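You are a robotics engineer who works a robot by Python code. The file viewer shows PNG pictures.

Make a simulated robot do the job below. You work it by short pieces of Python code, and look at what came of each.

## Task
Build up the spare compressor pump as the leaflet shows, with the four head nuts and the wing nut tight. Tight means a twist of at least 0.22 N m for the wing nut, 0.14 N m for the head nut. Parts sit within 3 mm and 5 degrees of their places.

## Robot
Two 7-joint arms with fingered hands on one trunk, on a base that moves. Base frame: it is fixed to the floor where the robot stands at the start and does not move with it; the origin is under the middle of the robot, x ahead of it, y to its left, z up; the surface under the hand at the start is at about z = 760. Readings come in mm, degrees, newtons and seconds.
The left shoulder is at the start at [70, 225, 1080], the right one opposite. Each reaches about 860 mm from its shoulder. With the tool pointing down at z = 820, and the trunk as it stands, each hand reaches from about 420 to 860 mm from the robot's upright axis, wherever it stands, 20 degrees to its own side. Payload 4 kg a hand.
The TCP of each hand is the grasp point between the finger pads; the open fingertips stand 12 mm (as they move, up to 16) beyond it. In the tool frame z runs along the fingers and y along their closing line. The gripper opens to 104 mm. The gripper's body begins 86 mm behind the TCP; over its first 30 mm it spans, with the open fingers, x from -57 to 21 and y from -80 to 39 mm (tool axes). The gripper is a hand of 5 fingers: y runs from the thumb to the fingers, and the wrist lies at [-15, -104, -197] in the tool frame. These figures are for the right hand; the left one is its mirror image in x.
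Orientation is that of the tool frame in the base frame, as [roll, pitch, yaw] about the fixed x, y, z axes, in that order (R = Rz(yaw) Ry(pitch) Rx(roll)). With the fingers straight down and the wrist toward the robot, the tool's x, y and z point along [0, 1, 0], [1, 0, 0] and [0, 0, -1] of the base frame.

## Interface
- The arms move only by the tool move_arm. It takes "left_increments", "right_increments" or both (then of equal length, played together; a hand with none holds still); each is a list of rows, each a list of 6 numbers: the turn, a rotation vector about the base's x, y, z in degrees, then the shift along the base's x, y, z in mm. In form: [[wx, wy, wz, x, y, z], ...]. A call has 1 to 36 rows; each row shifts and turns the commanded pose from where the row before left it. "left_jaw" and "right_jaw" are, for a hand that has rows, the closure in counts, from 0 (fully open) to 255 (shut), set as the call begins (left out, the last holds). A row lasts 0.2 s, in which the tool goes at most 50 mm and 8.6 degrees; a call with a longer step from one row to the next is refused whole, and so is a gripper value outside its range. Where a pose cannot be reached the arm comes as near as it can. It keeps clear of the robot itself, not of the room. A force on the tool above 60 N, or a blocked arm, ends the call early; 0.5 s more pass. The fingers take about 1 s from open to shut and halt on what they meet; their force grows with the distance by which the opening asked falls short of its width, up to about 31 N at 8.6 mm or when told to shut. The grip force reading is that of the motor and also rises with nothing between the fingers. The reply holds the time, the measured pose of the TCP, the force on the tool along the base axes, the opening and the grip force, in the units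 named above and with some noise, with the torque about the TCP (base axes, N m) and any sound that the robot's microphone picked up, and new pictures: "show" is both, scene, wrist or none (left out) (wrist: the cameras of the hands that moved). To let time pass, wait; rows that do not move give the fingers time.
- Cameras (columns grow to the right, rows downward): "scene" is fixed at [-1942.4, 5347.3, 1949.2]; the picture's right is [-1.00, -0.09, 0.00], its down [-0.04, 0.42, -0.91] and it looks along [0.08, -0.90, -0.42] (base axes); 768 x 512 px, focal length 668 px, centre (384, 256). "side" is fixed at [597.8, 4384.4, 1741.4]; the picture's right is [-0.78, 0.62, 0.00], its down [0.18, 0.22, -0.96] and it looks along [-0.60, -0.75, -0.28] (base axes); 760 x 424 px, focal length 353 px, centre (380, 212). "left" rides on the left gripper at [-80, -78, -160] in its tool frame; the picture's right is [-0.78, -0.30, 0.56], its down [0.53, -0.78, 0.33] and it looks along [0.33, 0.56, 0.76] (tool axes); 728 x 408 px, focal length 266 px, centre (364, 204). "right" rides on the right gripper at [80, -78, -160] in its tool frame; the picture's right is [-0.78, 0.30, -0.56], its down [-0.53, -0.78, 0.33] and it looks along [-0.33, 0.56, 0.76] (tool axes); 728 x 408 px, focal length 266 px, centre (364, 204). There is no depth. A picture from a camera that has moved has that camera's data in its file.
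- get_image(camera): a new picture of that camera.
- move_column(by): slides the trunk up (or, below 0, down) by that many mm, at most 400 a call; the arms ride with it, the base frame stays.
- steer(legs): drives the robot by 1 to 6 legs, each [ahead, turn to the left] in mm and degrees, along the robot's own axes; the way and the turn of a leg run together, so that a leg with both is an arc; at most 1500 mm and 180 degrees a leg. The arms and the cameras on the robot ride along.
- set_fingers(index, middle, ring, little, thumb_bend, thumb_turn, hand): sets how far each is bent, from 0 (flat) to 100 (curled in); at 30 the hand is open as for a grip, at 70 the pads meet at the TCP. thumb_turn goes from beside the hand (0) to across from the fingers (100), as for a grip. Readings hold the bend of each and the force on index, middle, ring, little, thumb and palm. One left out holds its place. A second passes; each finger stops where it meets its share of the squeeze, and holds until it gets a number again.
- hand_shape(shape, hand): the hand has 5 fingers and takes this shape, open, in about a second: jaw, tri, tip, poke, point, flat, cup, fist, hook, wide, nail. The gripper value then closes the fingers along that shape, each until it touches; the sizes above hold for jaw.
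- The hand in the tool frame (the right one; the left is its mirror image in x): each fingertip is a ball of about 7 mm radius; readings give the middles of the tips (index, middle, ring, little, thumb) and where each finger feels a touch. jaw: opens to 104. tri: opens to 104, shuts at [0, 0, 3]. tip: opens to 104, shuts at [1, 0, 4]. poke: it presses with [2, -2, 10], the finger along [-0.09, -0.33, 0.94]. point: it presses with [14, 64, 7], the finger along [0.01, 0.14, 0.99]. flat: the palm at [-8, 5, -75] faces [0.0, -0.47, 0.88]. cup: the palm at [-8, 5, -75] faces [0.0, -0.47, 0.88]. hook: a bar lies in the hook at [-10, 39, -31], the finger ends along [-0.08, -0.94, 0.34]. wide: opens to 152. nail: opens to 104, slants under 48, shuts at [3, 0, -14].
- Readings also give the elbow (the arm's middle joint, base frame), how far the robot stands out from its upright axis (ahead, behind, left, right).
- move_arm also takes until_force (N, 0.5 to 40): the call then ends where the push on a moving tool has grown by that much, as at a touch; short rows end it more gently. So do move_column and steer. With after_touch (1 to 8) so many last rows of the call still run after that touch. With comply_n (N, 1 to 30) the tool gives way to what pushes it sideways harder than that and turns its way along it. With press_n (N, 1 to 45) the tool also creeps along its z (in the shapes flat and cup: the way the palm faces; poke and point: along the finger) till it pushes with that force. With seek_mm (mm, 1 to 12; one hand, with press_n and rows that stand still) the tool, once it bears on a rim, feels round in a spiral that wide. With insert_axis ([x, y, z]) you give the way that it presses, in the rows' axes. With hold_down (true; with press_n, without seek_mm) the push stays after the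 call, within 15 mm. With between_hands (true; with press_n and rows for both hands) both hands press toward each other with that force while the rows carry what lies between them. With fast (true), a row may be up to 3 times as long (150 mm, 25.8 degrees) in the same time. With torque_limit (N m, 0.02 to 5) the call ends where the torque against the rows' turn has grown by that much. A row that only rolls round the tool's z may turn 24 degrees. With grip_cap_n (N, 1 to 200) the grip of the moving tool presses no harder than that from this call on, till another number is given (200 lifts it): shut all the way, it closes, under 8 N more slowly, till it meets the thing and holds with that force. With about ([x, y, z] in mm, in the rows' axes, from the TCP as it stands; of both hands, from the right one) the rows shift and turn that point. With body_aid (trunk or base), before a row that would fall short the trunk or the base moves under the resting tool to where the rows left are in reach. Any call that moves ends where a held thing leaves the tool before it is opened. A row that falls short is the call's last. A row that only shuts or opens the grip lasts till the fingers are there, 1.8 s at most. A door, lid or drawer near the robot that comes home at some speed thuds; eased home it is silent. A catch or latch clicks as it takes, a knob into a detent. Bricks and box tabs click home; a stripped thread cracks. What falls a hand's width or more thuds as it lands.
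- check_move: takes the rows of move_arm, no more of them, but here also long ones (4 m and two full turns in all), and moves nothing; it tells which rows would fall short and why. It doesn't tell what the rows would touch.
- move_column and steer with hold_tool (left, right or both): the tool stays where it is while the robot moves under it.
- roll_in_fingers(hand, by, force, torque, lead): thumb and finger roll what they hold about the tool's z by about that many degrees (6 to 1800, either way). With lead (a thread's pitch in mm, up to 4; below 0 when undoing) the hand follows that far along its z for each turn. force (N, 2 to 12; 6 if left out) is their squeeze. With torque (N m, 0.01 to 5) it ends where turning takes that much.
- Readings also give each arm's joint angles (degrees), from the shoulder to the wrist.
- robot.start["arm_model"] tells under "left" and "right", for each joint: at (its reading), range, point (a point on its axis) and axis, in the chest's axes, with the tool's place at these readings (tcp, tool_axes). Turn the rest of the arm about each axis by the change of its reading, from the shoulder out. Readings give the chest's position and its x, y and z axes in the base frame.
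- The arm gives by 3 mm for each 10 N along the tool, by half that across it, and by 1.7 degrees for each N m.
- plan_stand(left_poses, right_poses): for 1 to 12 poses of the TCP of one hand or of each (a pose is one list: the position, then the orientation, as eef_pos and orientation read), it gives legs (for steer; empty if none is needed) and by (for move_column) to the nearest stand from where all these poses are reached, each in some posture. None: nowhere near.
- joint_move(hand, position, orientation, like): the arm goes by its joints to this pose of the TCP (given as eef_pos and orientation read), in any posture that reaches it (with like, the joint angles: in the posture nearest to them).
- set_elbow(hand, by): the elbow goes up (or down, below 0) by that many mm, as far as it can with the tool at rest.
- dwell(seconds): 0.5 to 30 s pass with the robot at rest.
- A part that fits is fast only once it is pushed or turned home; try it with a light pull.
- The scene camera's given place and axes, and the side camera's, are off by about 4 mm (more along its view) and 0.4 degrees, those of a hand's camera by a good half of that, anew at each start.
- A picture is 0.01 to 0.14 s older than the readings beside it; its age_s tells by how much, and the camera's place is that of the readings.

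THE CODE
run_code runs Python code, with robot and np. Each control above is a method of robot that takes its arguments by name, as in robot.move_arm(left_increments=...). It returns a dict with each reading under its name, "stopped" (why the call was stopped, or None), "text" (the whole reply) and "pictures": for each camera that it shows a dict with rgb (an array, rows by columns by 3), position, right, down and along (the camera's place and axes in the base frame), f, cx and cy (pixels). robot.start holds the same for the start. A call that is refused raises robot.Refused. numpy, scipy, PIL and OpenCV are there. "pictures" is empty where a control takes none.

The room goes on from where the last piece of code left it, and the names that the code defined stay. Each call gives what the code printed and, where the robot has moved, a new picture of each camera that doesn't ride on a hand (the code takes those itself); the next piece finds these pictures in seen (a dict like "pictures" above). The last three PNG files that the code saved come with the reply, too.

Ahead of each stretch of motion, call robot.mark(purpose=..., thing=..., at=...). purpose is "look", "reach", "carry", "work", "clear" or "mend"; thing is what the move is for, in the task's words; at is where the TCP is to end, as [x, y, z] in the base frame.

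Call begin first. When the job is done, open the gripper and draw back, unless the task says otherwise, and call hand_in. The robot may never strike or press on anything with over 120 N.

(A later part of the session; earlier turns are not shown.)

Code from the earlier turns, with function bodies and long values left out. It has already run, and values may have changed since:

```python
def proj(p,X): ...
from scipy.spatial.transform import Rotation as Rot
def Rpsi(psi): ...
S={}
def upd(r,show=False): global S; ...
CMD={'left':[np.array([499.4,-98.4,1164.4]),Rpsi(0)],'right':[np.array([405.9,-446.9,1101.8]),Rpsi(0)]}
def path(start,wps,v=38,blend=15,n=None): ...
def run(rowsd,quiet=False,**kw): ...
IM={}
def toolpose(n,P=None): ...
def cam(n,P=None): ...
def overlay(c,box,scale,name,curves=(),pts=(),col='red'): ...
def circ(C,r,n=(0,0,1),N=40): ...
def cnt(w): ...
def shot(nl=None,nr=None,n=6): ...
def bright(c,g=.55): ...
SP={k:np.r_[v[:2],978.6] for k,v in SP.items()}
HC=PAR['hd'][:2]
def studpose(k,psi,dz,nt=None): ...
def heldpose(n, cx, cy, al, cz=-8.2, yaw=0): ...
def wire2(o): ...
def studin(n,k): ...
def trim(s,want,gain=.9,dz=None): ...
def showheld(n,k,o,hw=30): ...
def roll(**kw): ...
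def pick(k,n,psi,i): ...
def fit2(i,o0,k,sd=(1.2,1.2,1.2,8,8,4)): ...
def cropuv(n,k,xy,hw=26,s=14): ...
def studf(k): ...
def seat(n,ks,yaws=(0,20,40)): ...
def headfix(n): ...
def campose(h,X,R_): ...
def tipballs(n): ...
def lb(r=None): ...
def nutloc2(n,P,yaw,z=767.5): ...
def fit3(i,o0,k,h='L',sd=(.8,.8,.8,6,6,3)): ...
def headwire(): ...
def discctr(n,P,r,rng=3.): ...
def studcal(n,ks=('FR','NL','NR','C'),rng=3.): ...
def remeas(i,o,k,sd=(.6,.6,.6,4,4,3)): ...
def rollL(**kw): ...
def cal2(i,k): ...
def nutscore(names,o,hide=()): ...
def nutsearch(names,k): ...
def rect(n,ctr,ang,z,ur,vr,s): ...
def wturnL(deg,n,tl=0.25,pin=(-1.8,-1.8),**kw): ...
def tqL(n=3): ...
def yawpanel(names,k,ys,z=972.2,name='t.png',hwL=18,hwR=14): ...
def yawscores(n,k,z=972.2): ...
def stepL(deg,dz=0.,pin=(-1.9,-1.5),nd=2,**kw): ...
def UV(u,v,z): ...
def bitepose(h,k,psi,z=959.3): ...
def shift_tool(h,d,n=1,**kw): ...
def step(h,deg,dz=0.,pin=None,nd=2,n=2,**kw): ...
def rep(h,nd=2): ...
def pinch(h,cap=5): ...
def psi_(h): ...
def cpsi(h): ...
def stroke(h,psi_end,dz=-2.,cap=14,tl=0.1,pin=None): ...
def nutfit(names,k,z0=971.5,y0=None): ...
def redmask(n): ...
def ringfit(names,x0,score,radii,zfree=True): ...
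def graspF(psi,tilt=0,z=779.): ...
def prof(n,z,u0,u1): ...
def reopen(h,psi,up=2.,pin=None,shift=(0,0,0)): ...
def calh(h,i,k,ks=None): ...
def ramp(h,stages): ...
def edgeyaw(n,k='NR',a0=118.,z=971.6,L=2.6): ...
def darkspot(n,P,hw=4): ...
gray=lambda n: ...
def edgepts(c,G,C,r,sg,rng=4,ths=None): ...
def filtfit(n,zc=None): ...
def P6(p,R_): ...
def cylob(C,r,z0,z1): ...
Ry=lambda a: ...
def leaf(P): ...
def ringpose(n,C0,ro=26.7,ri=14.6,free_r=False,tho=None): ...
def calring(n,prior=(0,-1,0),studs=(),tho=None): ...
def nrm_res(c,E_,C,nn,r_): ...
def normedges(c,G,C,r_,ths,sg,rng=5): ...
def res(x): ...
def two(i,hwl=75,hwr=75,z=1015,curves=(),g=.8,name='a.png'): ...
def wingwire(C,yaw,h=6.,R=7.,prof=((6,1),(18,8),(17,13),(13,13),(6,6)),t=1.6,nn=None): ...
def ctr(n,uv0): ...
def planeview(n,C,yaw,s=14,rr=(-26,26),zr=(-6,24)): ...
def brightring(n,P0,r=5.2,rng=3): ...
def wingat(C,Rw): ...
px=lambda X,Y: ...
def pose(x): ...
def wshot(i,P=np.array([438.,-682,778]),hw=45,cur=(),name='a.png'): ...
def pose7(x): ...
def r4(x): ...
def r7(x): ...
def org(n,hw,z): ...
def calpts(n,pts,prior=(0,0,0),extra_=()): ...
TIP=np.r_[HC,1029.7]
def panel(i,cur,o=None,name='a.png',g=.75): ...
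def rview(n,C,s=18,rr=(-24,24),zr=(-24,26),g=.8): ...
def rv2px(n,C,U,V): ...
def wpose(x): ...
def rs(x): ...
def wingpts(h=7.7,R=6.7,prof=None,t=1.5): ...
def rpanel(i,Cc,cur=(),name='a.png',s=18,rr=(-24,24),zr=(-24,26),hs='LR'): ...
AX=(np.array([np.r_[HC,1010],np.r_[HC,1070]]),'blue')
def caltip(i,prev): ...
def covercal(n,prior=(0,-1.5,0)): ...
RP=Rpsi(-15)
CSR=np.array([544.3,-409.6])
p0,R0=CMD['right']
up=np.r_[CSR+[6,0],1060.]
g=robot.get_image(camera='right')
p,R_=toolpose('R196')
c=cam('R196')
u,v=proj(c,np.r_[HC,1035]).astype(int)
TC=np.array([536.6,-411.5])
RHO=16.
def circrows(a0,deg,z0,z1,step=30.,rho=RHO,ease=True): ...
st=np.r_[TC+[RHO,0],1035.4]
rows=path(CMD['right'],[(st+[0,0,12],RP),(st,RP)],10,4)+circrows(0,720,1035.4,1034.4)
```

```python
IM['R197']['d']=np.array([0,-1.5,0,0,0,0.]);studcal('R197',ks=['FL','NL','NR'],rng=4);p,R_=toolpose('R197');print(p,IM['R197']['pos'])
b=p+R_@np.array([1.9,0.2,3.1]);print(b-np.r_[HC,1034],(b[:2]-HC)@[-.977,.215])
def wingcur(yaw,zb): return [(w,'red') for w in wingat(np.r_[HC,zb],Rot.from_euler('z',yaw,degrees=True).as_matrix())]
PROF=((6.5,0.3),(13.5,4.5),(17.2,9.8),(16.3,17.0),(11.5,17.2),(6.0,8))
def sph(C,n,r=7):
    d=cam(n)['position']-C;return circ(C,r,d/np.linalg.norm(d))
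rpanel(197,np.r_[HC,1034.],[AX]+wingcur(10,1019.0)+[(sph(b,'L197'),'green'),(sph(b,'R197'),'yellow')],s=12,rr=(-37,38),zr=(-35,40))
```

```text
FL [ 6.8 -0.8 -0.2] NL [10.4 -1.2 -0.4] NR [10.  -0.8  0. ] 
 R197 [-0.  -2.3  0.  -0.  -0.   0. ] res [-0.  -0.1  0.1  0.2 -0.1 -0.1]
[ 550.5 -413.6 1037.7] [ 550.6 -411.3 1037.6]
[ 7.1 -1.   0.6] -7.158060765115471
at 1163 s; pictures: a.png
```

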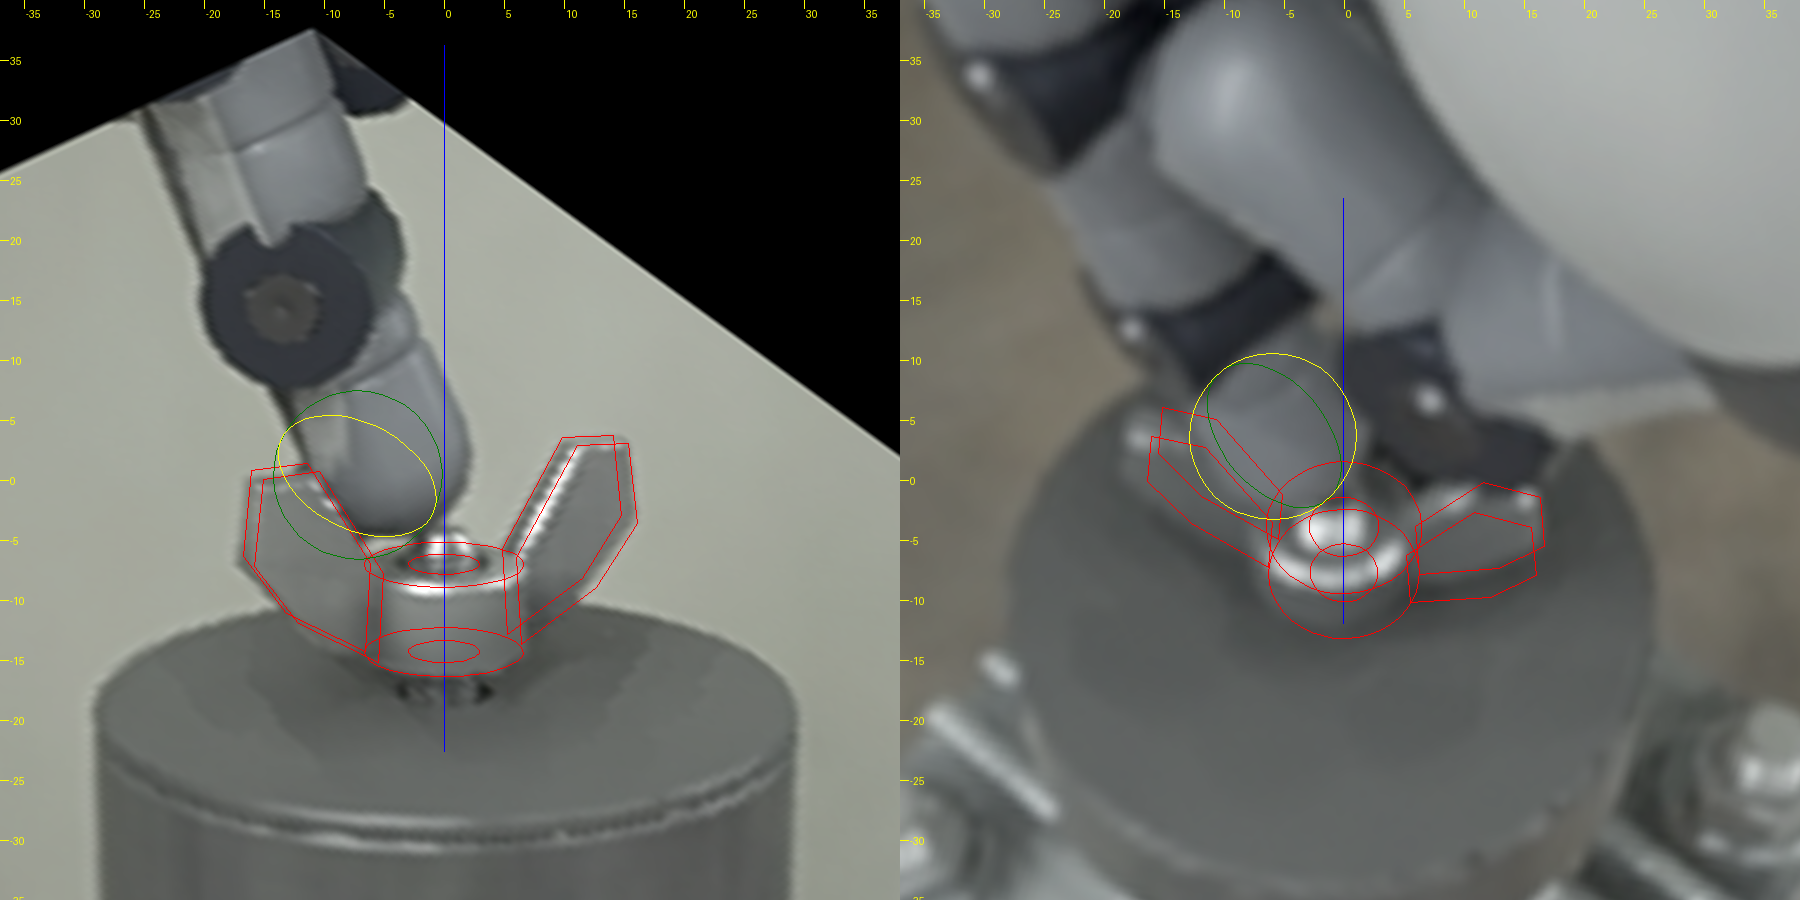

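```python
TC=np.array([543.1,-412.3]);a0=-75.
st=np.r_[TC+RHO*np.array([np.cos(np.radians(a0)),np.sin(np.radians(a0))]),1031.2]
robot.mark(purpose='work',thing='wing nut',at=[float(st[0]),float(st[1]),1030.])
rows=path(CMD['right'],[(np.array([550.5,-413.5,1040.]),RP),(st+[0,0,6],RP),(st,RP)],8,3)+circrows(a0,660,1031.2,1030.2)
print(len(rows));run({'right':rows});print(S['right_finger forces'],S['right_fingertips'][0]);ANG=a0-660
shot(nl='L198',nr='R198',n=10);caltip(198,197)
rpanel(198,np.r_[HC,1034.],[AX],s=12,rr=(-37,38),zr=(-35,40))
```

```text
29
right t 1169.1 pos [559.2, -414.0, 1033.2] cmd [ 558.6 -416.4 1030.2] rpy [-179.9, -0.2, 75.3] F [-0.5, 2.1, 0.1] T [0.02, 0.01, -0.01] 
  w 0.0 gf 0.0 [2.3, 0.1, 0.1, 0.0, 0.0, 0.0] q [86.3, 29.8, -60.3, 97.6, 62.3, -92.7, 44.0] el [224.4, -551.5, 1085.8] chest z 1093.1
  >> right_touch: [[-3.1, -1.1, 3.6], -, -, -, -] | right joints allow a turn about the tool's z of: [130.0, -120.0]
[2.3, 0.1, 0.1, 0.0, 0.0, 0.0] [1.7, 2.6, 3.8]
at 1169 s; pictures: scene, side, a.png
```

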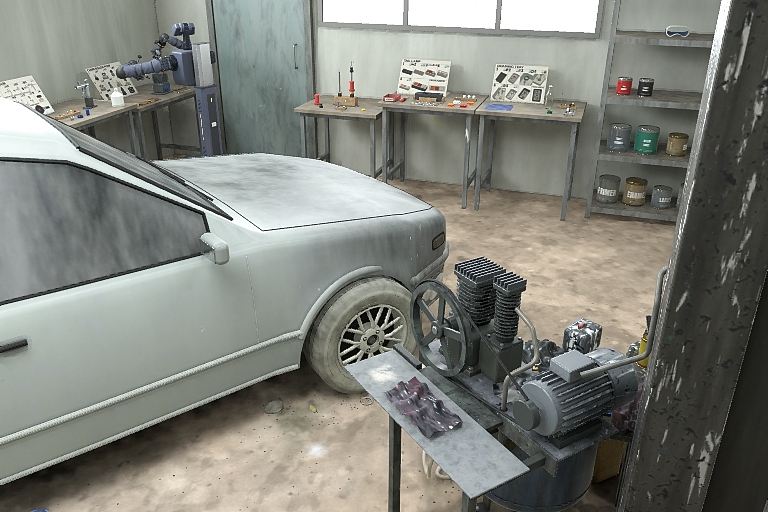

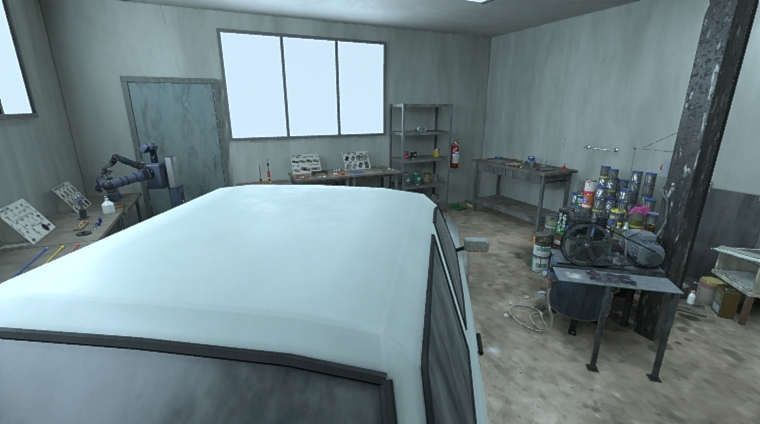

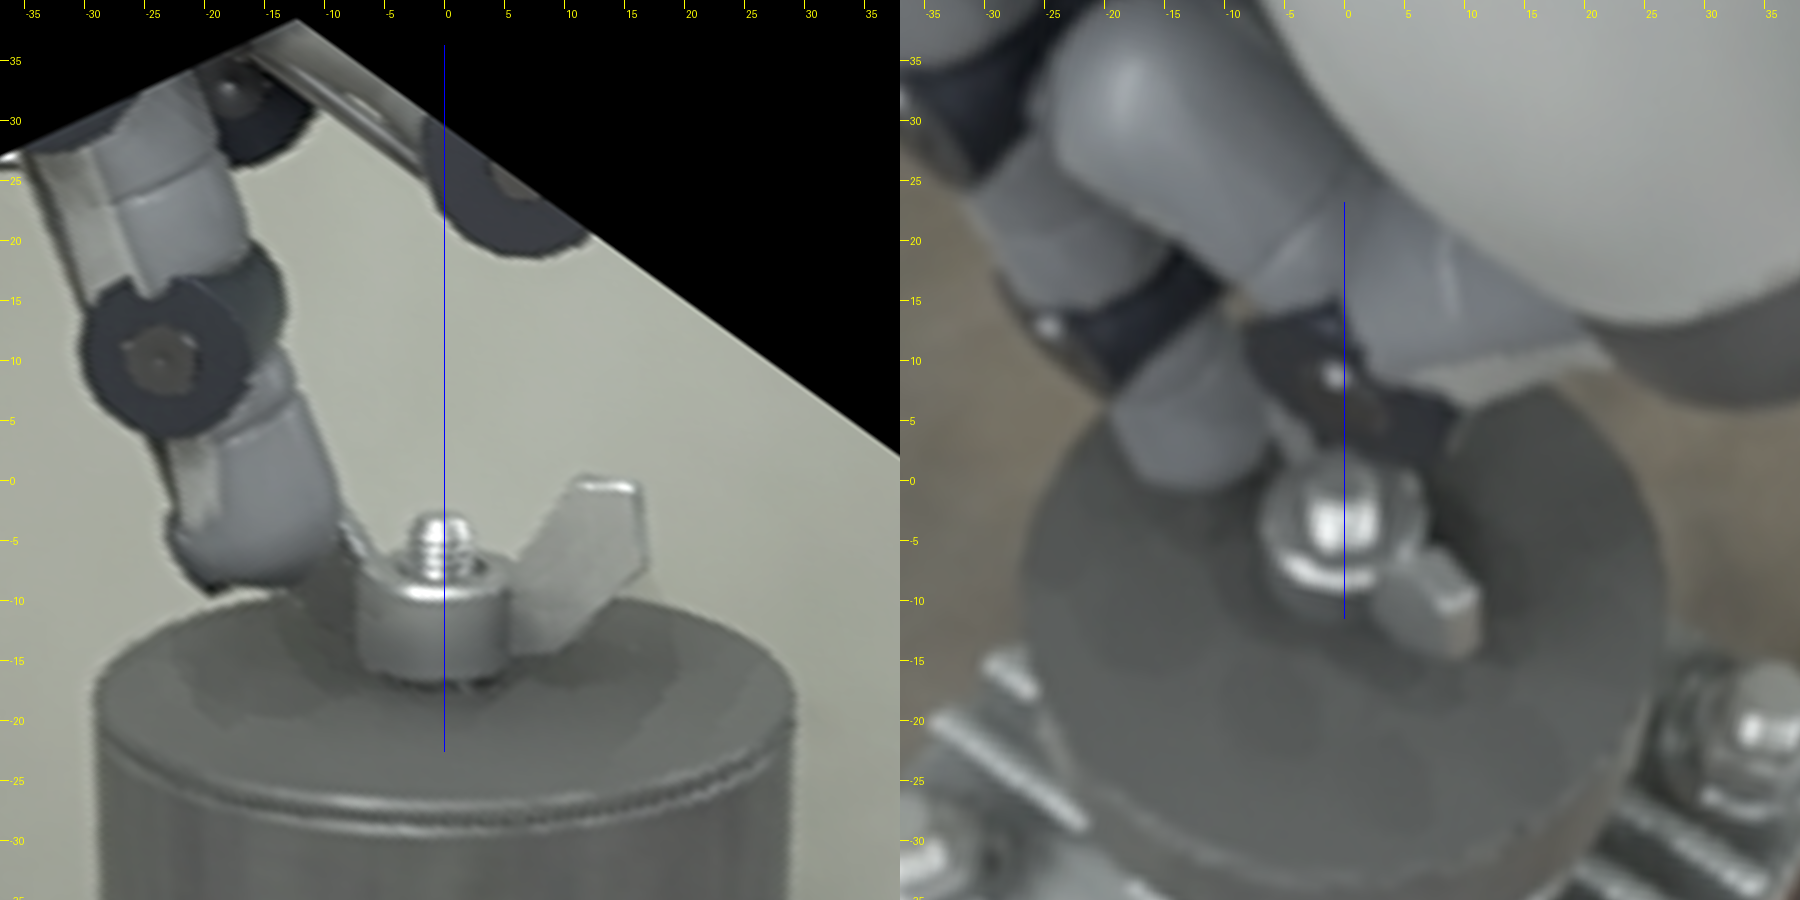

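```python
rows=[[0,0,0,0,0,-1.0]]+circrows(ANG,600,0,-1.5,step=20.)
c0=CMD['right'][0].copy()
r=run({'right':rows},until_force=4);print(S['right_finger forces'],S['right_fingertips'][0])
shot(nl='L199',nr='R199',n=10);caltip(199,198)
rpanel(199,np.r_[HC,1034.],[AX],s=12,rr=(-37,38),zr=(-35,40))
```

```text
right t 1176.6 pos [536.1, -397.2, 1029.6] cmd [ 539.  -396.8 1027.7] rpy [-179.8, 0.1, 75.0] F [-3.1, -0.2, 1.2] T [0.0, 0.01, -0.02] 
  w 0.0 gf 0.0 [3.1, 0.0, 0.0, 0.0, 0.0, 0.0] q [85.1, 30.5, -59.0, 103.7, 62.1, -96.0, 48.1] el [223.0, -554.7, 1077.8] chest z 1094.1
  >> right_touch: [[4.1, 9.1, -0.6], -, -, -, -] | right joints allow a turn about the tool's z of: [140.0, -130.0]
[3.1, 0.0, 0.0, 0.0, 0.0, 0.0] [2.3, 0.8, 2.8]
at 1177 s; pictures: scene, side, a.png
```

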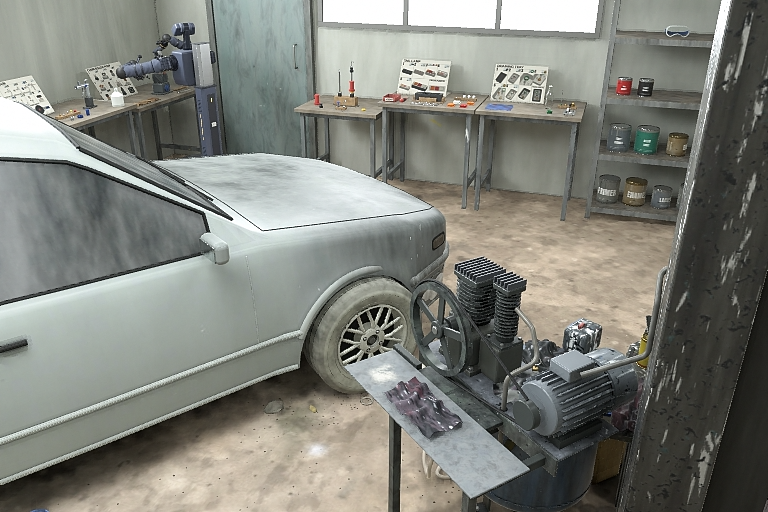

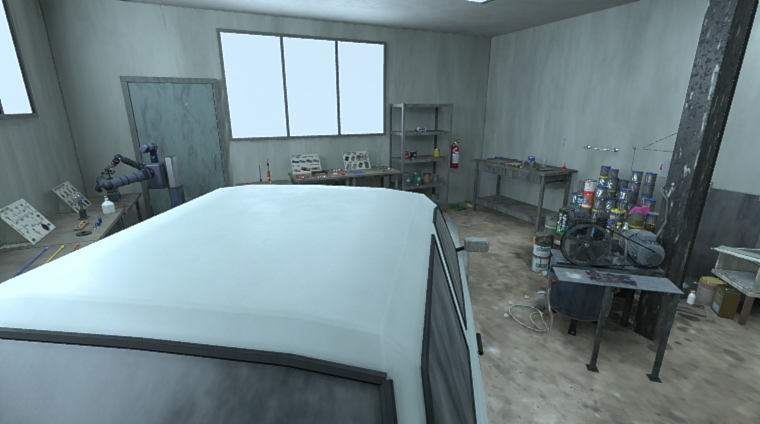

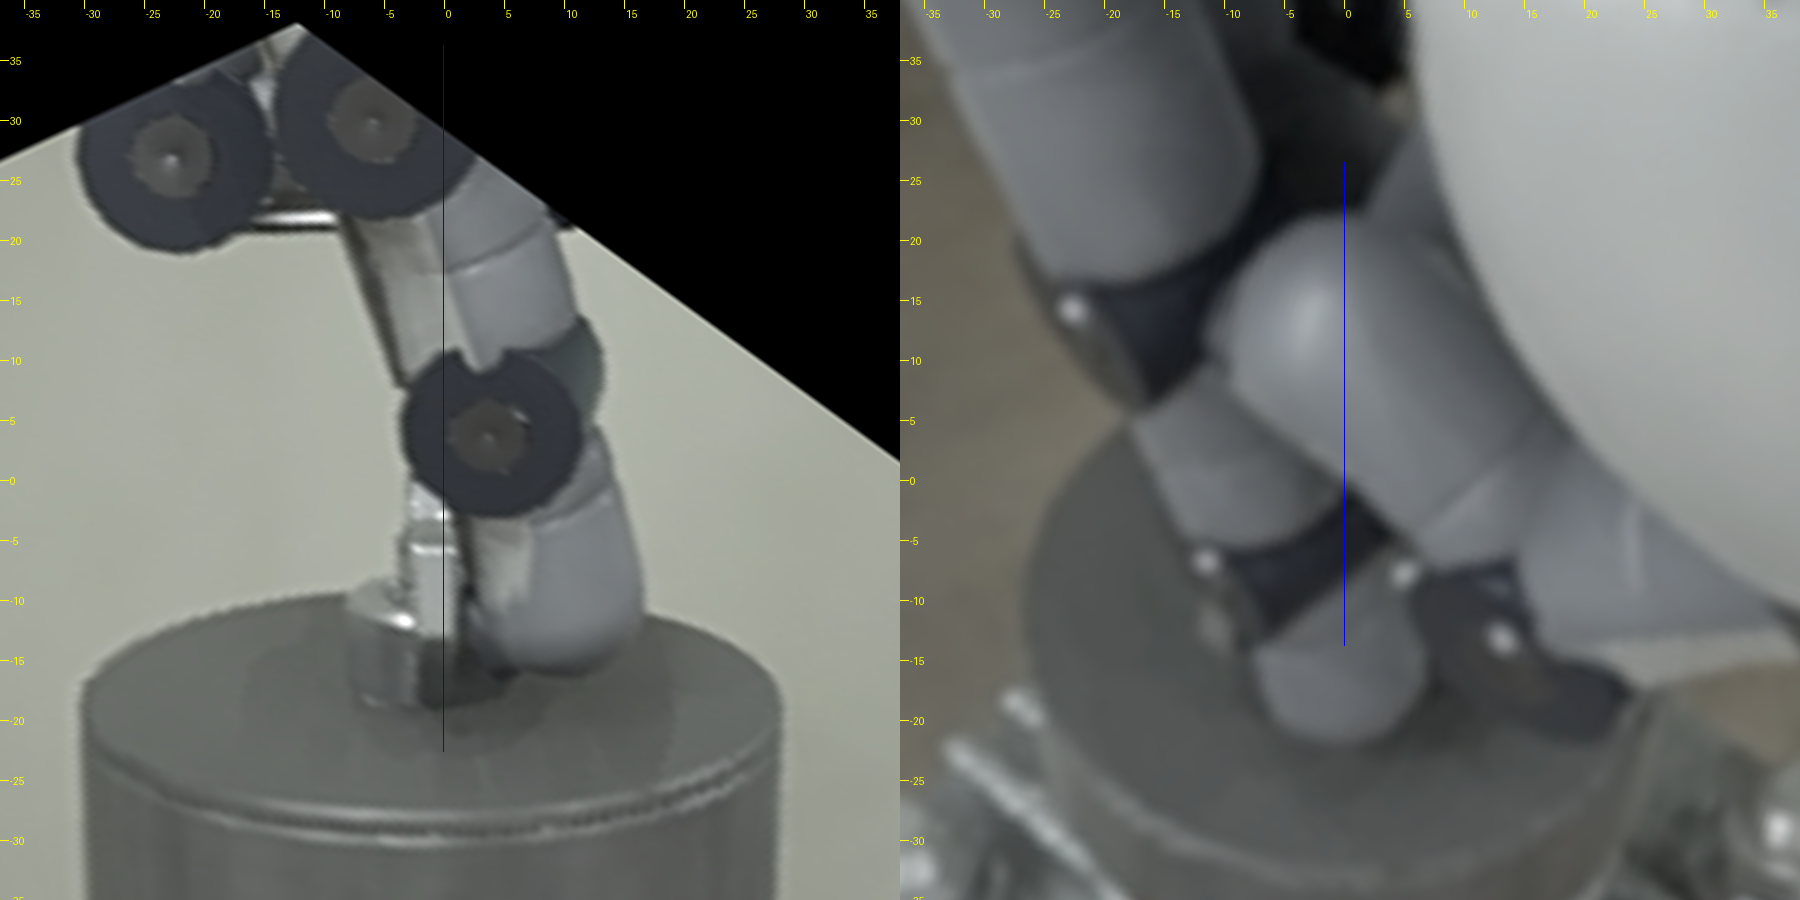

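```python
ANG=ANG-600
rows=circrows(ANG,460,0,0,step=20.)
r=run({'right':rows},until_force=4.5);print(S['right_finger forces'],S['right_fingertips'][0])
shot(nl='L200',nr='R200',n=10);caltip(200,199)
rpanel(200,np.r_[HC,1034.],[AX],s=12,rr=(-37,38),zr=(-35,40))
```

```text
STOPPED: stopped in row 5 (right hand): the force on the tool changed by as much as was asked; the commanded pose now lies on the row's line, as far along as the tool got
right t 1178.5 pos [545.5, -395.5, 1031.5] cmd [ 545.5 -395.5 1031.5] rpy [-179.5, -0.1, 75.3] F [-4.2, 1.9, -0.4] T [-0.02, 0.01, 0.0] 
  w 0.0 gf 0.1 [4.4, 0.0, 0.0, 0.0, 0.1, 0.1] q [85.2, 29.5, -60.0, 101.7, 61.6, -94.7, 47.4] el [225.6, -550.1, 1080.9] chest z 1097.5
  >> right_touch: [[-2.3, 7.3, 2.1], -, -, -, -] | right joints allow a turn about the tool's z of: [130.0, -130.0] | stopped in row 5 (right hand): the force on the tool changed by as much as was asked; the commanded pose now lies on the row's line, as far along as the tool got
[4.4, 0.0, 0.0, 0.0, 0.1, 0.1] [2.3, 0.8, 2.8]
at 1178 s; pictures: scene, side, a.png
```

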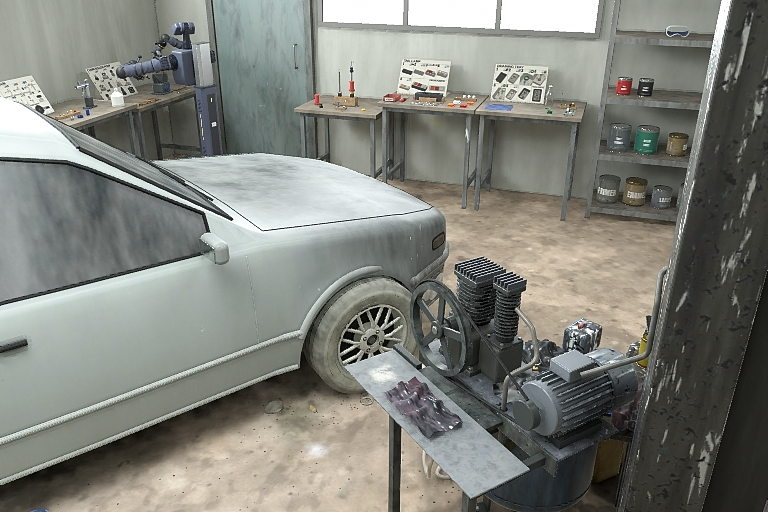

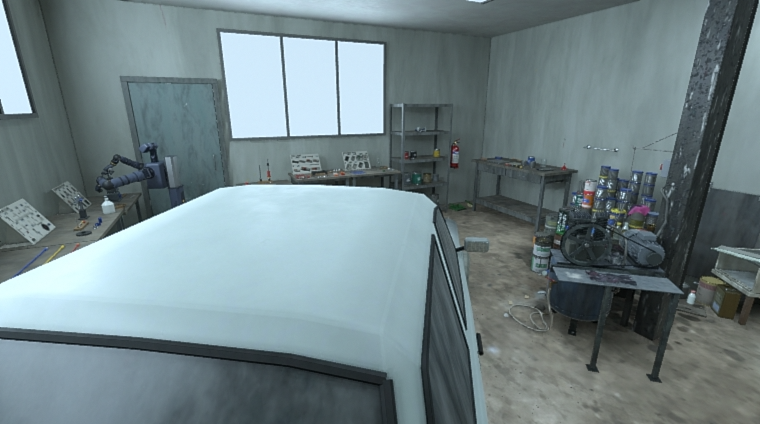

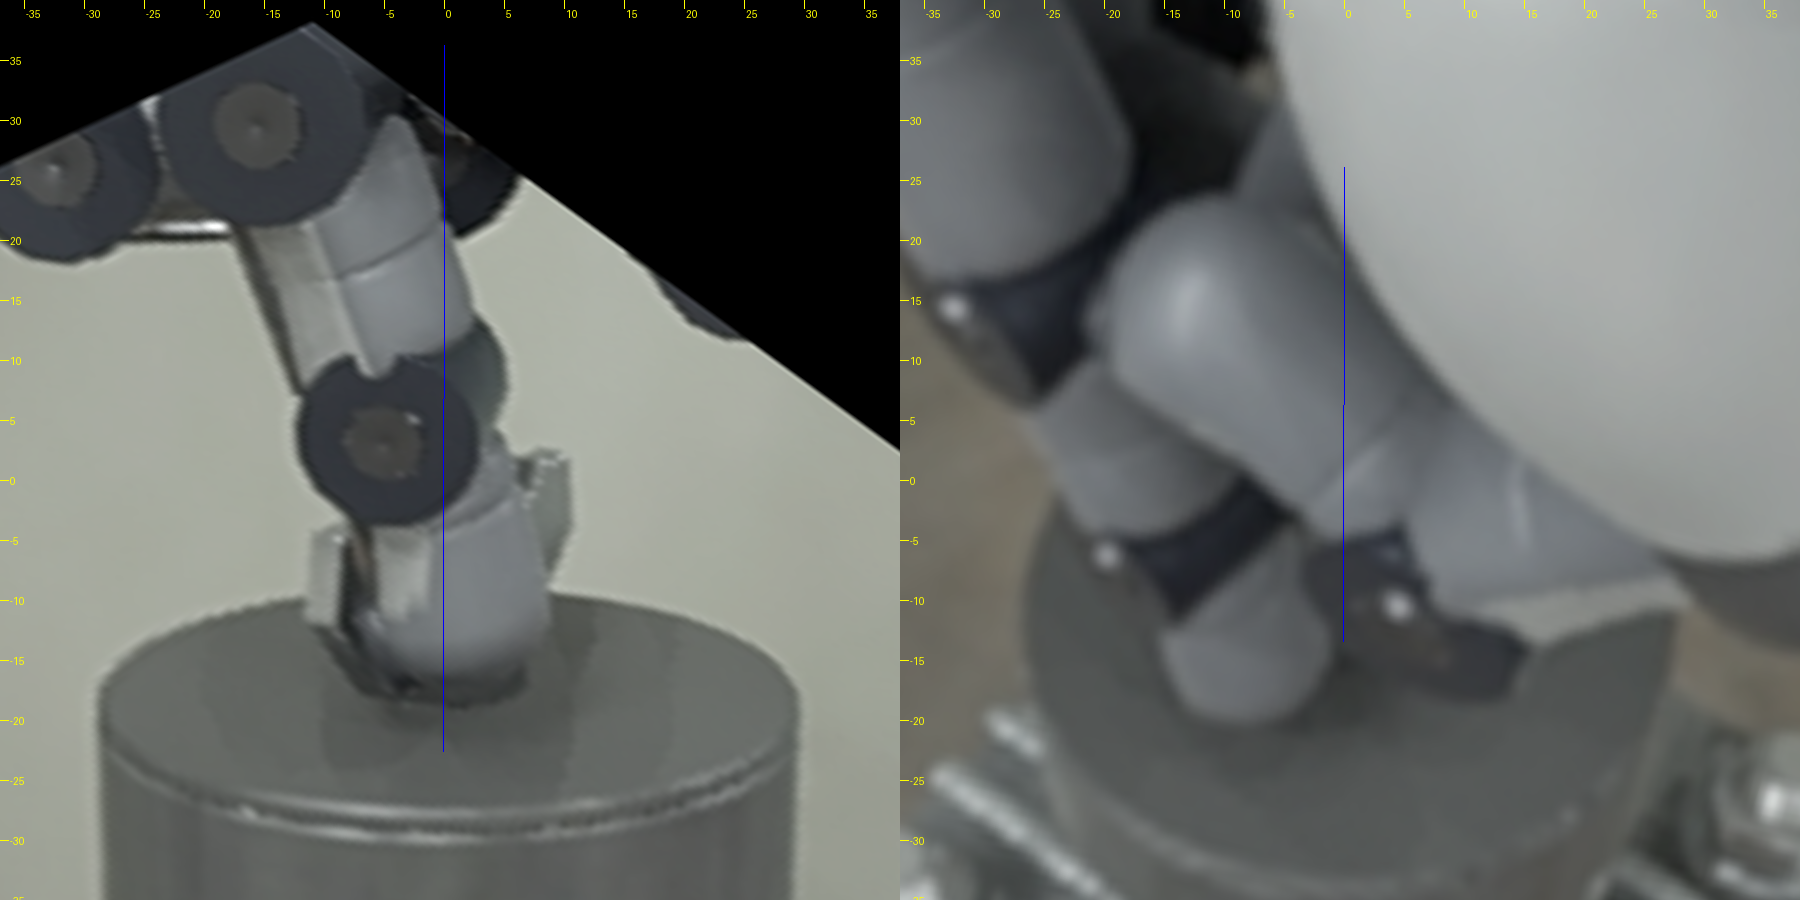

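```python
p0=CMD['right'][0]
for psi in (85,95,105):
    t=robot.check_move(right_increments=[[0,0,psi+15,float(544-p0[0]),float(-410-p0[1]),float(1058-p0[2])],[0,0,0,0,0,-27],[0,0,-120,0,0,0]])['text'].split('\n')[0];print(psi,t[:200])
```

```text
85 every row is in reach
95 every row is in reach
105 every row is in reach
at 1178 s; pictures: scene, side
```

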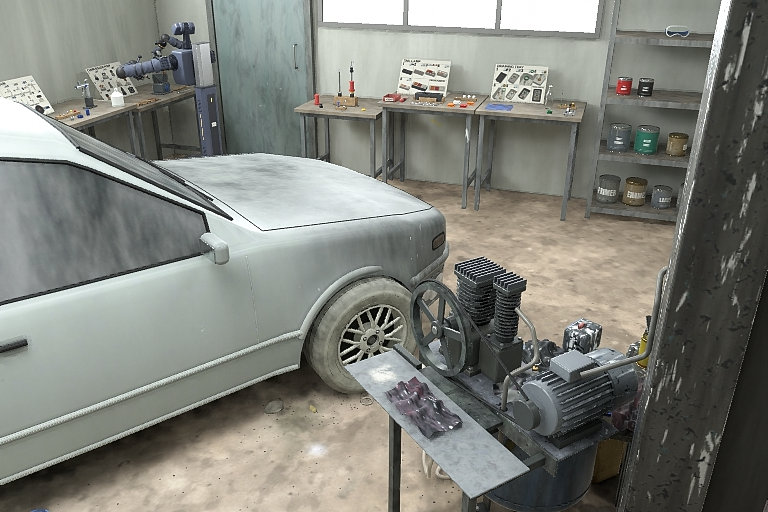

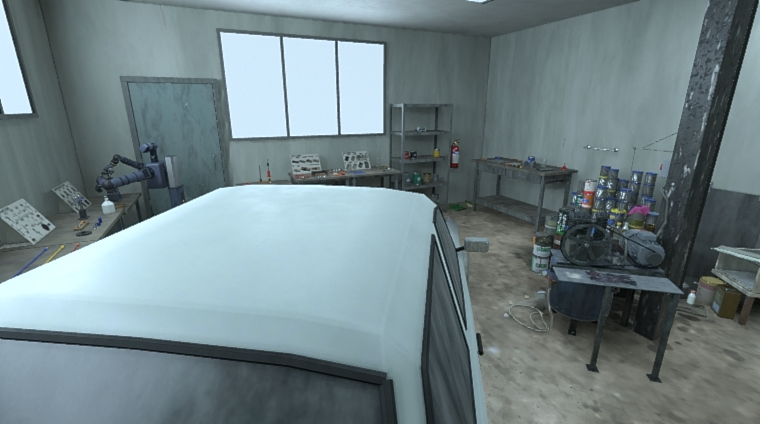

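```python
R90=Rpsi(90);p0=CMD['right'][0];HT=np.r_[544.3,-410.0,1060.]-R90@[1.0,0,0]
robot.mark(purpose='reach',thing='wing nut',at=[float(HT[0]),float(HT[1]),1031.])
rows=[[0,0,0,-2,0.5,4]]+path([p0+[-2,0.5,4],CMD['right'][1]],[(p0+[-2.5,0,20],Rpsi(-5)),(HT,R90)],42,5)
print(len(rows));run({'right':rows})
upd(robot.hand_shape(shape='tip',hand='right'));print(S['right_fingertips'])
shot(nl='L201',nr='R201',n=10);caltip(201,200)
IM['R201']['d']=np.array([0,-1.5,0,0,0,0.])
rpanel(201,np.r_[HC,1030.],[AX]+wingcur(42,1016.3),s=12,rr=(-37,38),zr=(-35,40))
```

```text
17
right t 1182.2 pos [547.8, -412.0, 1058.4] cmd [ 545.3 -410.  1060. ] rpy [179.7, 0.2, 179.8] F [0.1, 0.6, 0.4] T [0.01, 0.0, 0.02] 
  w 0.0 gf 0.1 [0.0, 0.1, 0.0, 0.0, 0.0, 0.0] q [92.1, 16.3, -56.8, 51.3, 109.3, -110.6, -72.5] el [281.2, -502.4, 1120.1] chest z 1098.0
  >> right joints allow a turn about the tool's z of: [230.0, -10.0]
[[-0.4, 56.0, 3.0], [-8.9, -4.0, -47.1], [-25.5, -6.5, -56.0], [-36.9, -8.3, -61.9], [1.7, -56.4, 3.6]]
at 1190 s; pictures: scene, side, a.png
```

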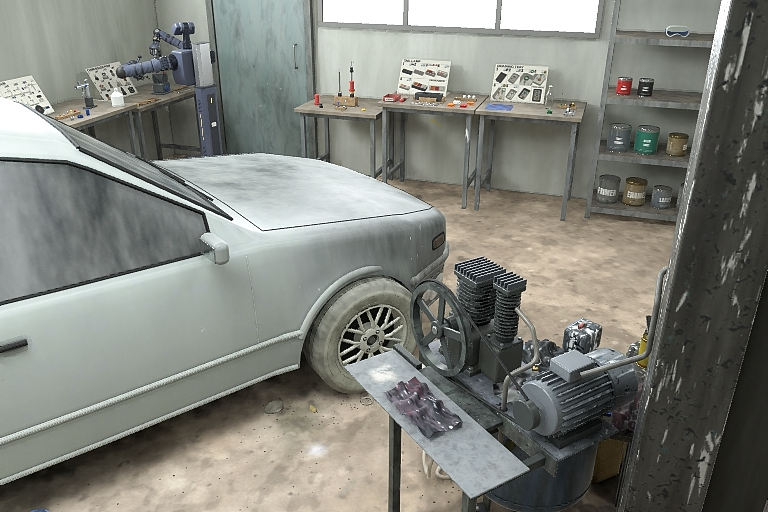

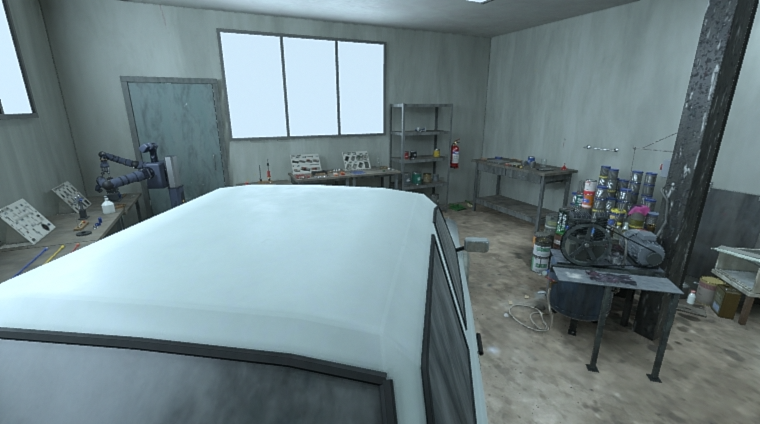

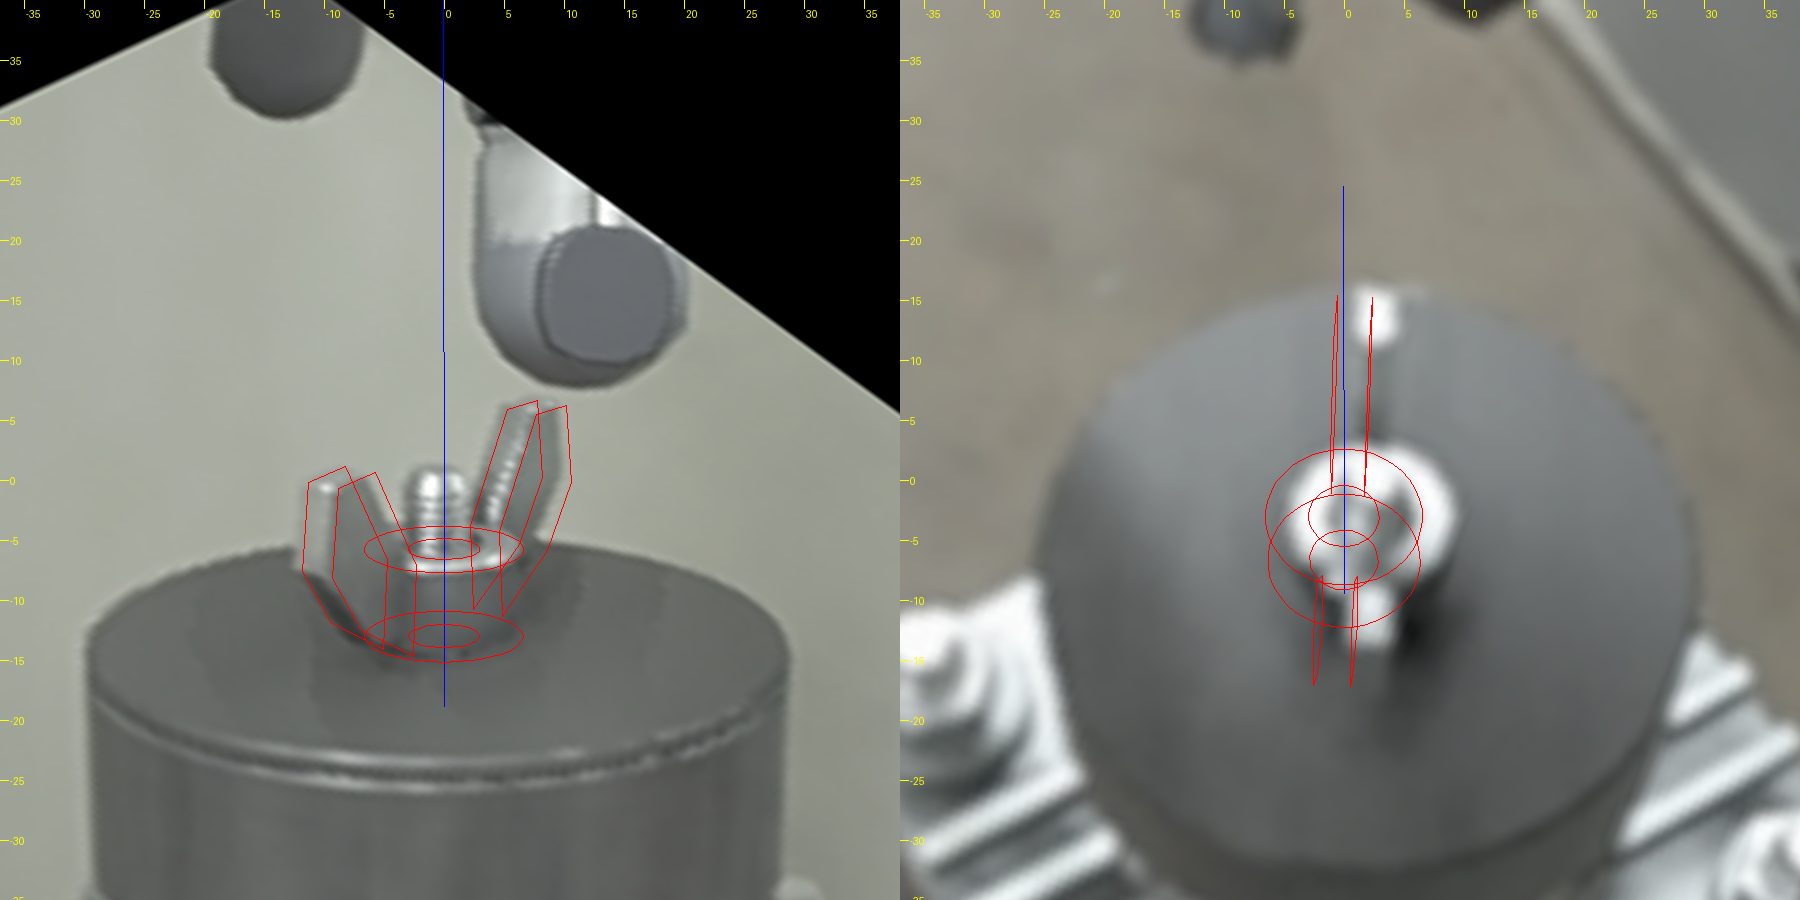

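```python
IM['R201']['d']=np.array([1.0,-2.5,0,0,0,0.]);c=cam('R201')
print({k:np.round(proj(c,SP[k])) for k in SP})
studcal('R201',ks=['FR','NR'],rng=4);p,R_=toolpose('R201');print(p)
u,v=proj(cam('R201'),np.r_[HC,1010]).astype(int);overlay(bright(cam('R201'),.9),(u-90,v-90,u+90,v+90),5,'a.png',[(circ(SP[k],3.5),'green') for k in SP]+[(circ(TIP-[0,0,1],2.5),'blue')]+wingcur(42,1015.3))
```

```text
{'FR': array([317., 319.]), 'NL': array([307., 217.]), 'NR': array([259., 270.]), 'FL': array([354., 261.])}
FR [10.4  1.   3.8] NR [10.6  0.4  3.2] 
 R201 [-0.6 -0.1 -0.7  0.   0.   0. ] res [-0.2 -0.3  0.1  0.2]
[ 547.1 -412.  1057.5]
at 1190 s; pictures: a.png
```

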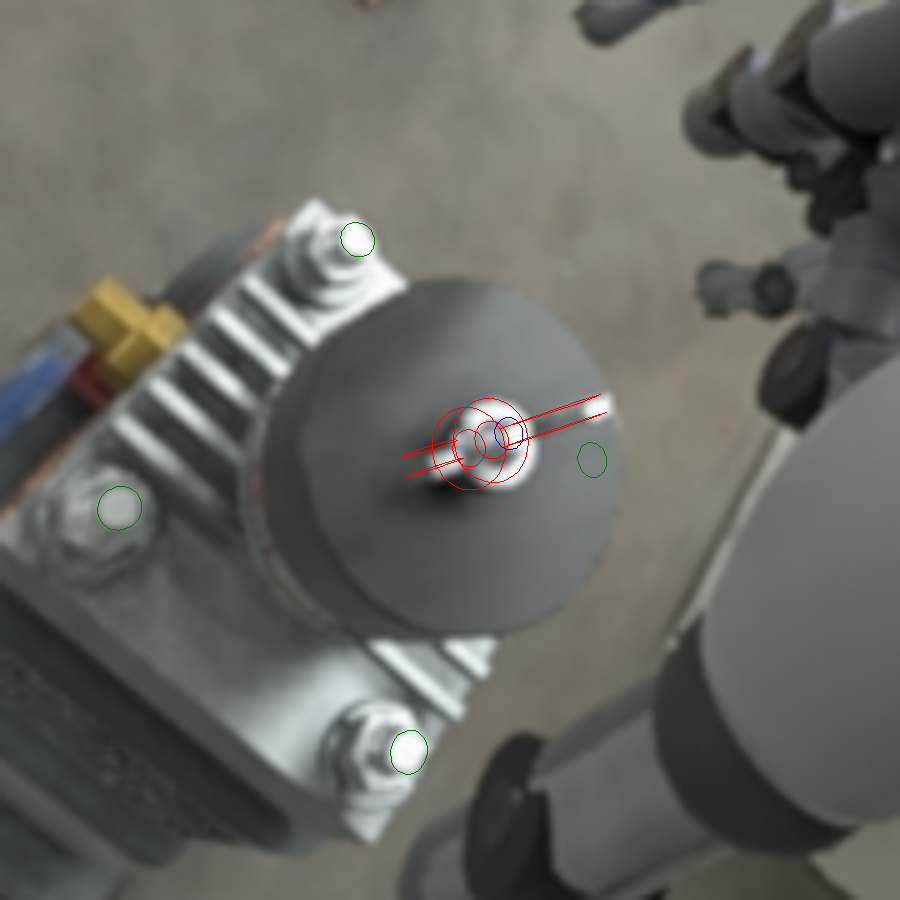

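```python
d=np.array([-1.4,0.9,-27.5]);w=np.array([.03,.07,.15,.25,.25,.17,.08])
run({'right':[[0,0,0,*map(float,d*x)] for x in w]},right_jaw=cnt(17.5),grip_cap_n=200);print(S['right_fingertips'],S['right_finger forces'])
shot(nl='L202',nr='R202',n=10);caltip(202,201);studcal('R202',ks=['FR','NR'],rng=3);p,R_=toolpose('R202');print('stud in tool',(TIP+[.6,-.3,0]-p)@R_)
rpanel(202,np.r_[HC,1030.],[AX],s=12,rr=(-37,38),zr=(-35,40))
```

```text
right t 1195.9 pos [547.9, -411.8, 1032.4] cmd [ 543.9 -409.1 1032.5] rpy [179.8, 0.1, 179.7] F [-0.1, 0.0, 0.5] T [-0.01, -0.01, 0.0] 
  w 15.7 gf 0.0 [0.1, 0.1, 0.0, 0.0, 0.1, 0.1] q [89.7, 18.1, -58.8, 54.9, 110.0, -107.7, -72.5] el [275.0, -507.7, 1105.3] chest z 1095.7
  >> right joints allow a turn about the tool's z of: [240.0, -20.0]
[[1.3, 16.0, 4.3], [-8.9, -4.0, -47.1], [-25.5, -6.5, -56.0], [-36.9, -8.3, -61.9], [0.7, -17.7, 2.9]] [0.1, 0.1, 0.0, 0.0, 0.1, 0.1]
FR [8.9 1.8 0.6] NR [ 8.3  0.4 -0.8] 
 R202 [-0.2  0.1 -4.   0.   0.   0. ] res [-0.4 -0.4  0.2  0.3]
stud in tool [ 2.7 -0.3 -1.3]
at 1196 s; pictures: scene, side, a.png
```

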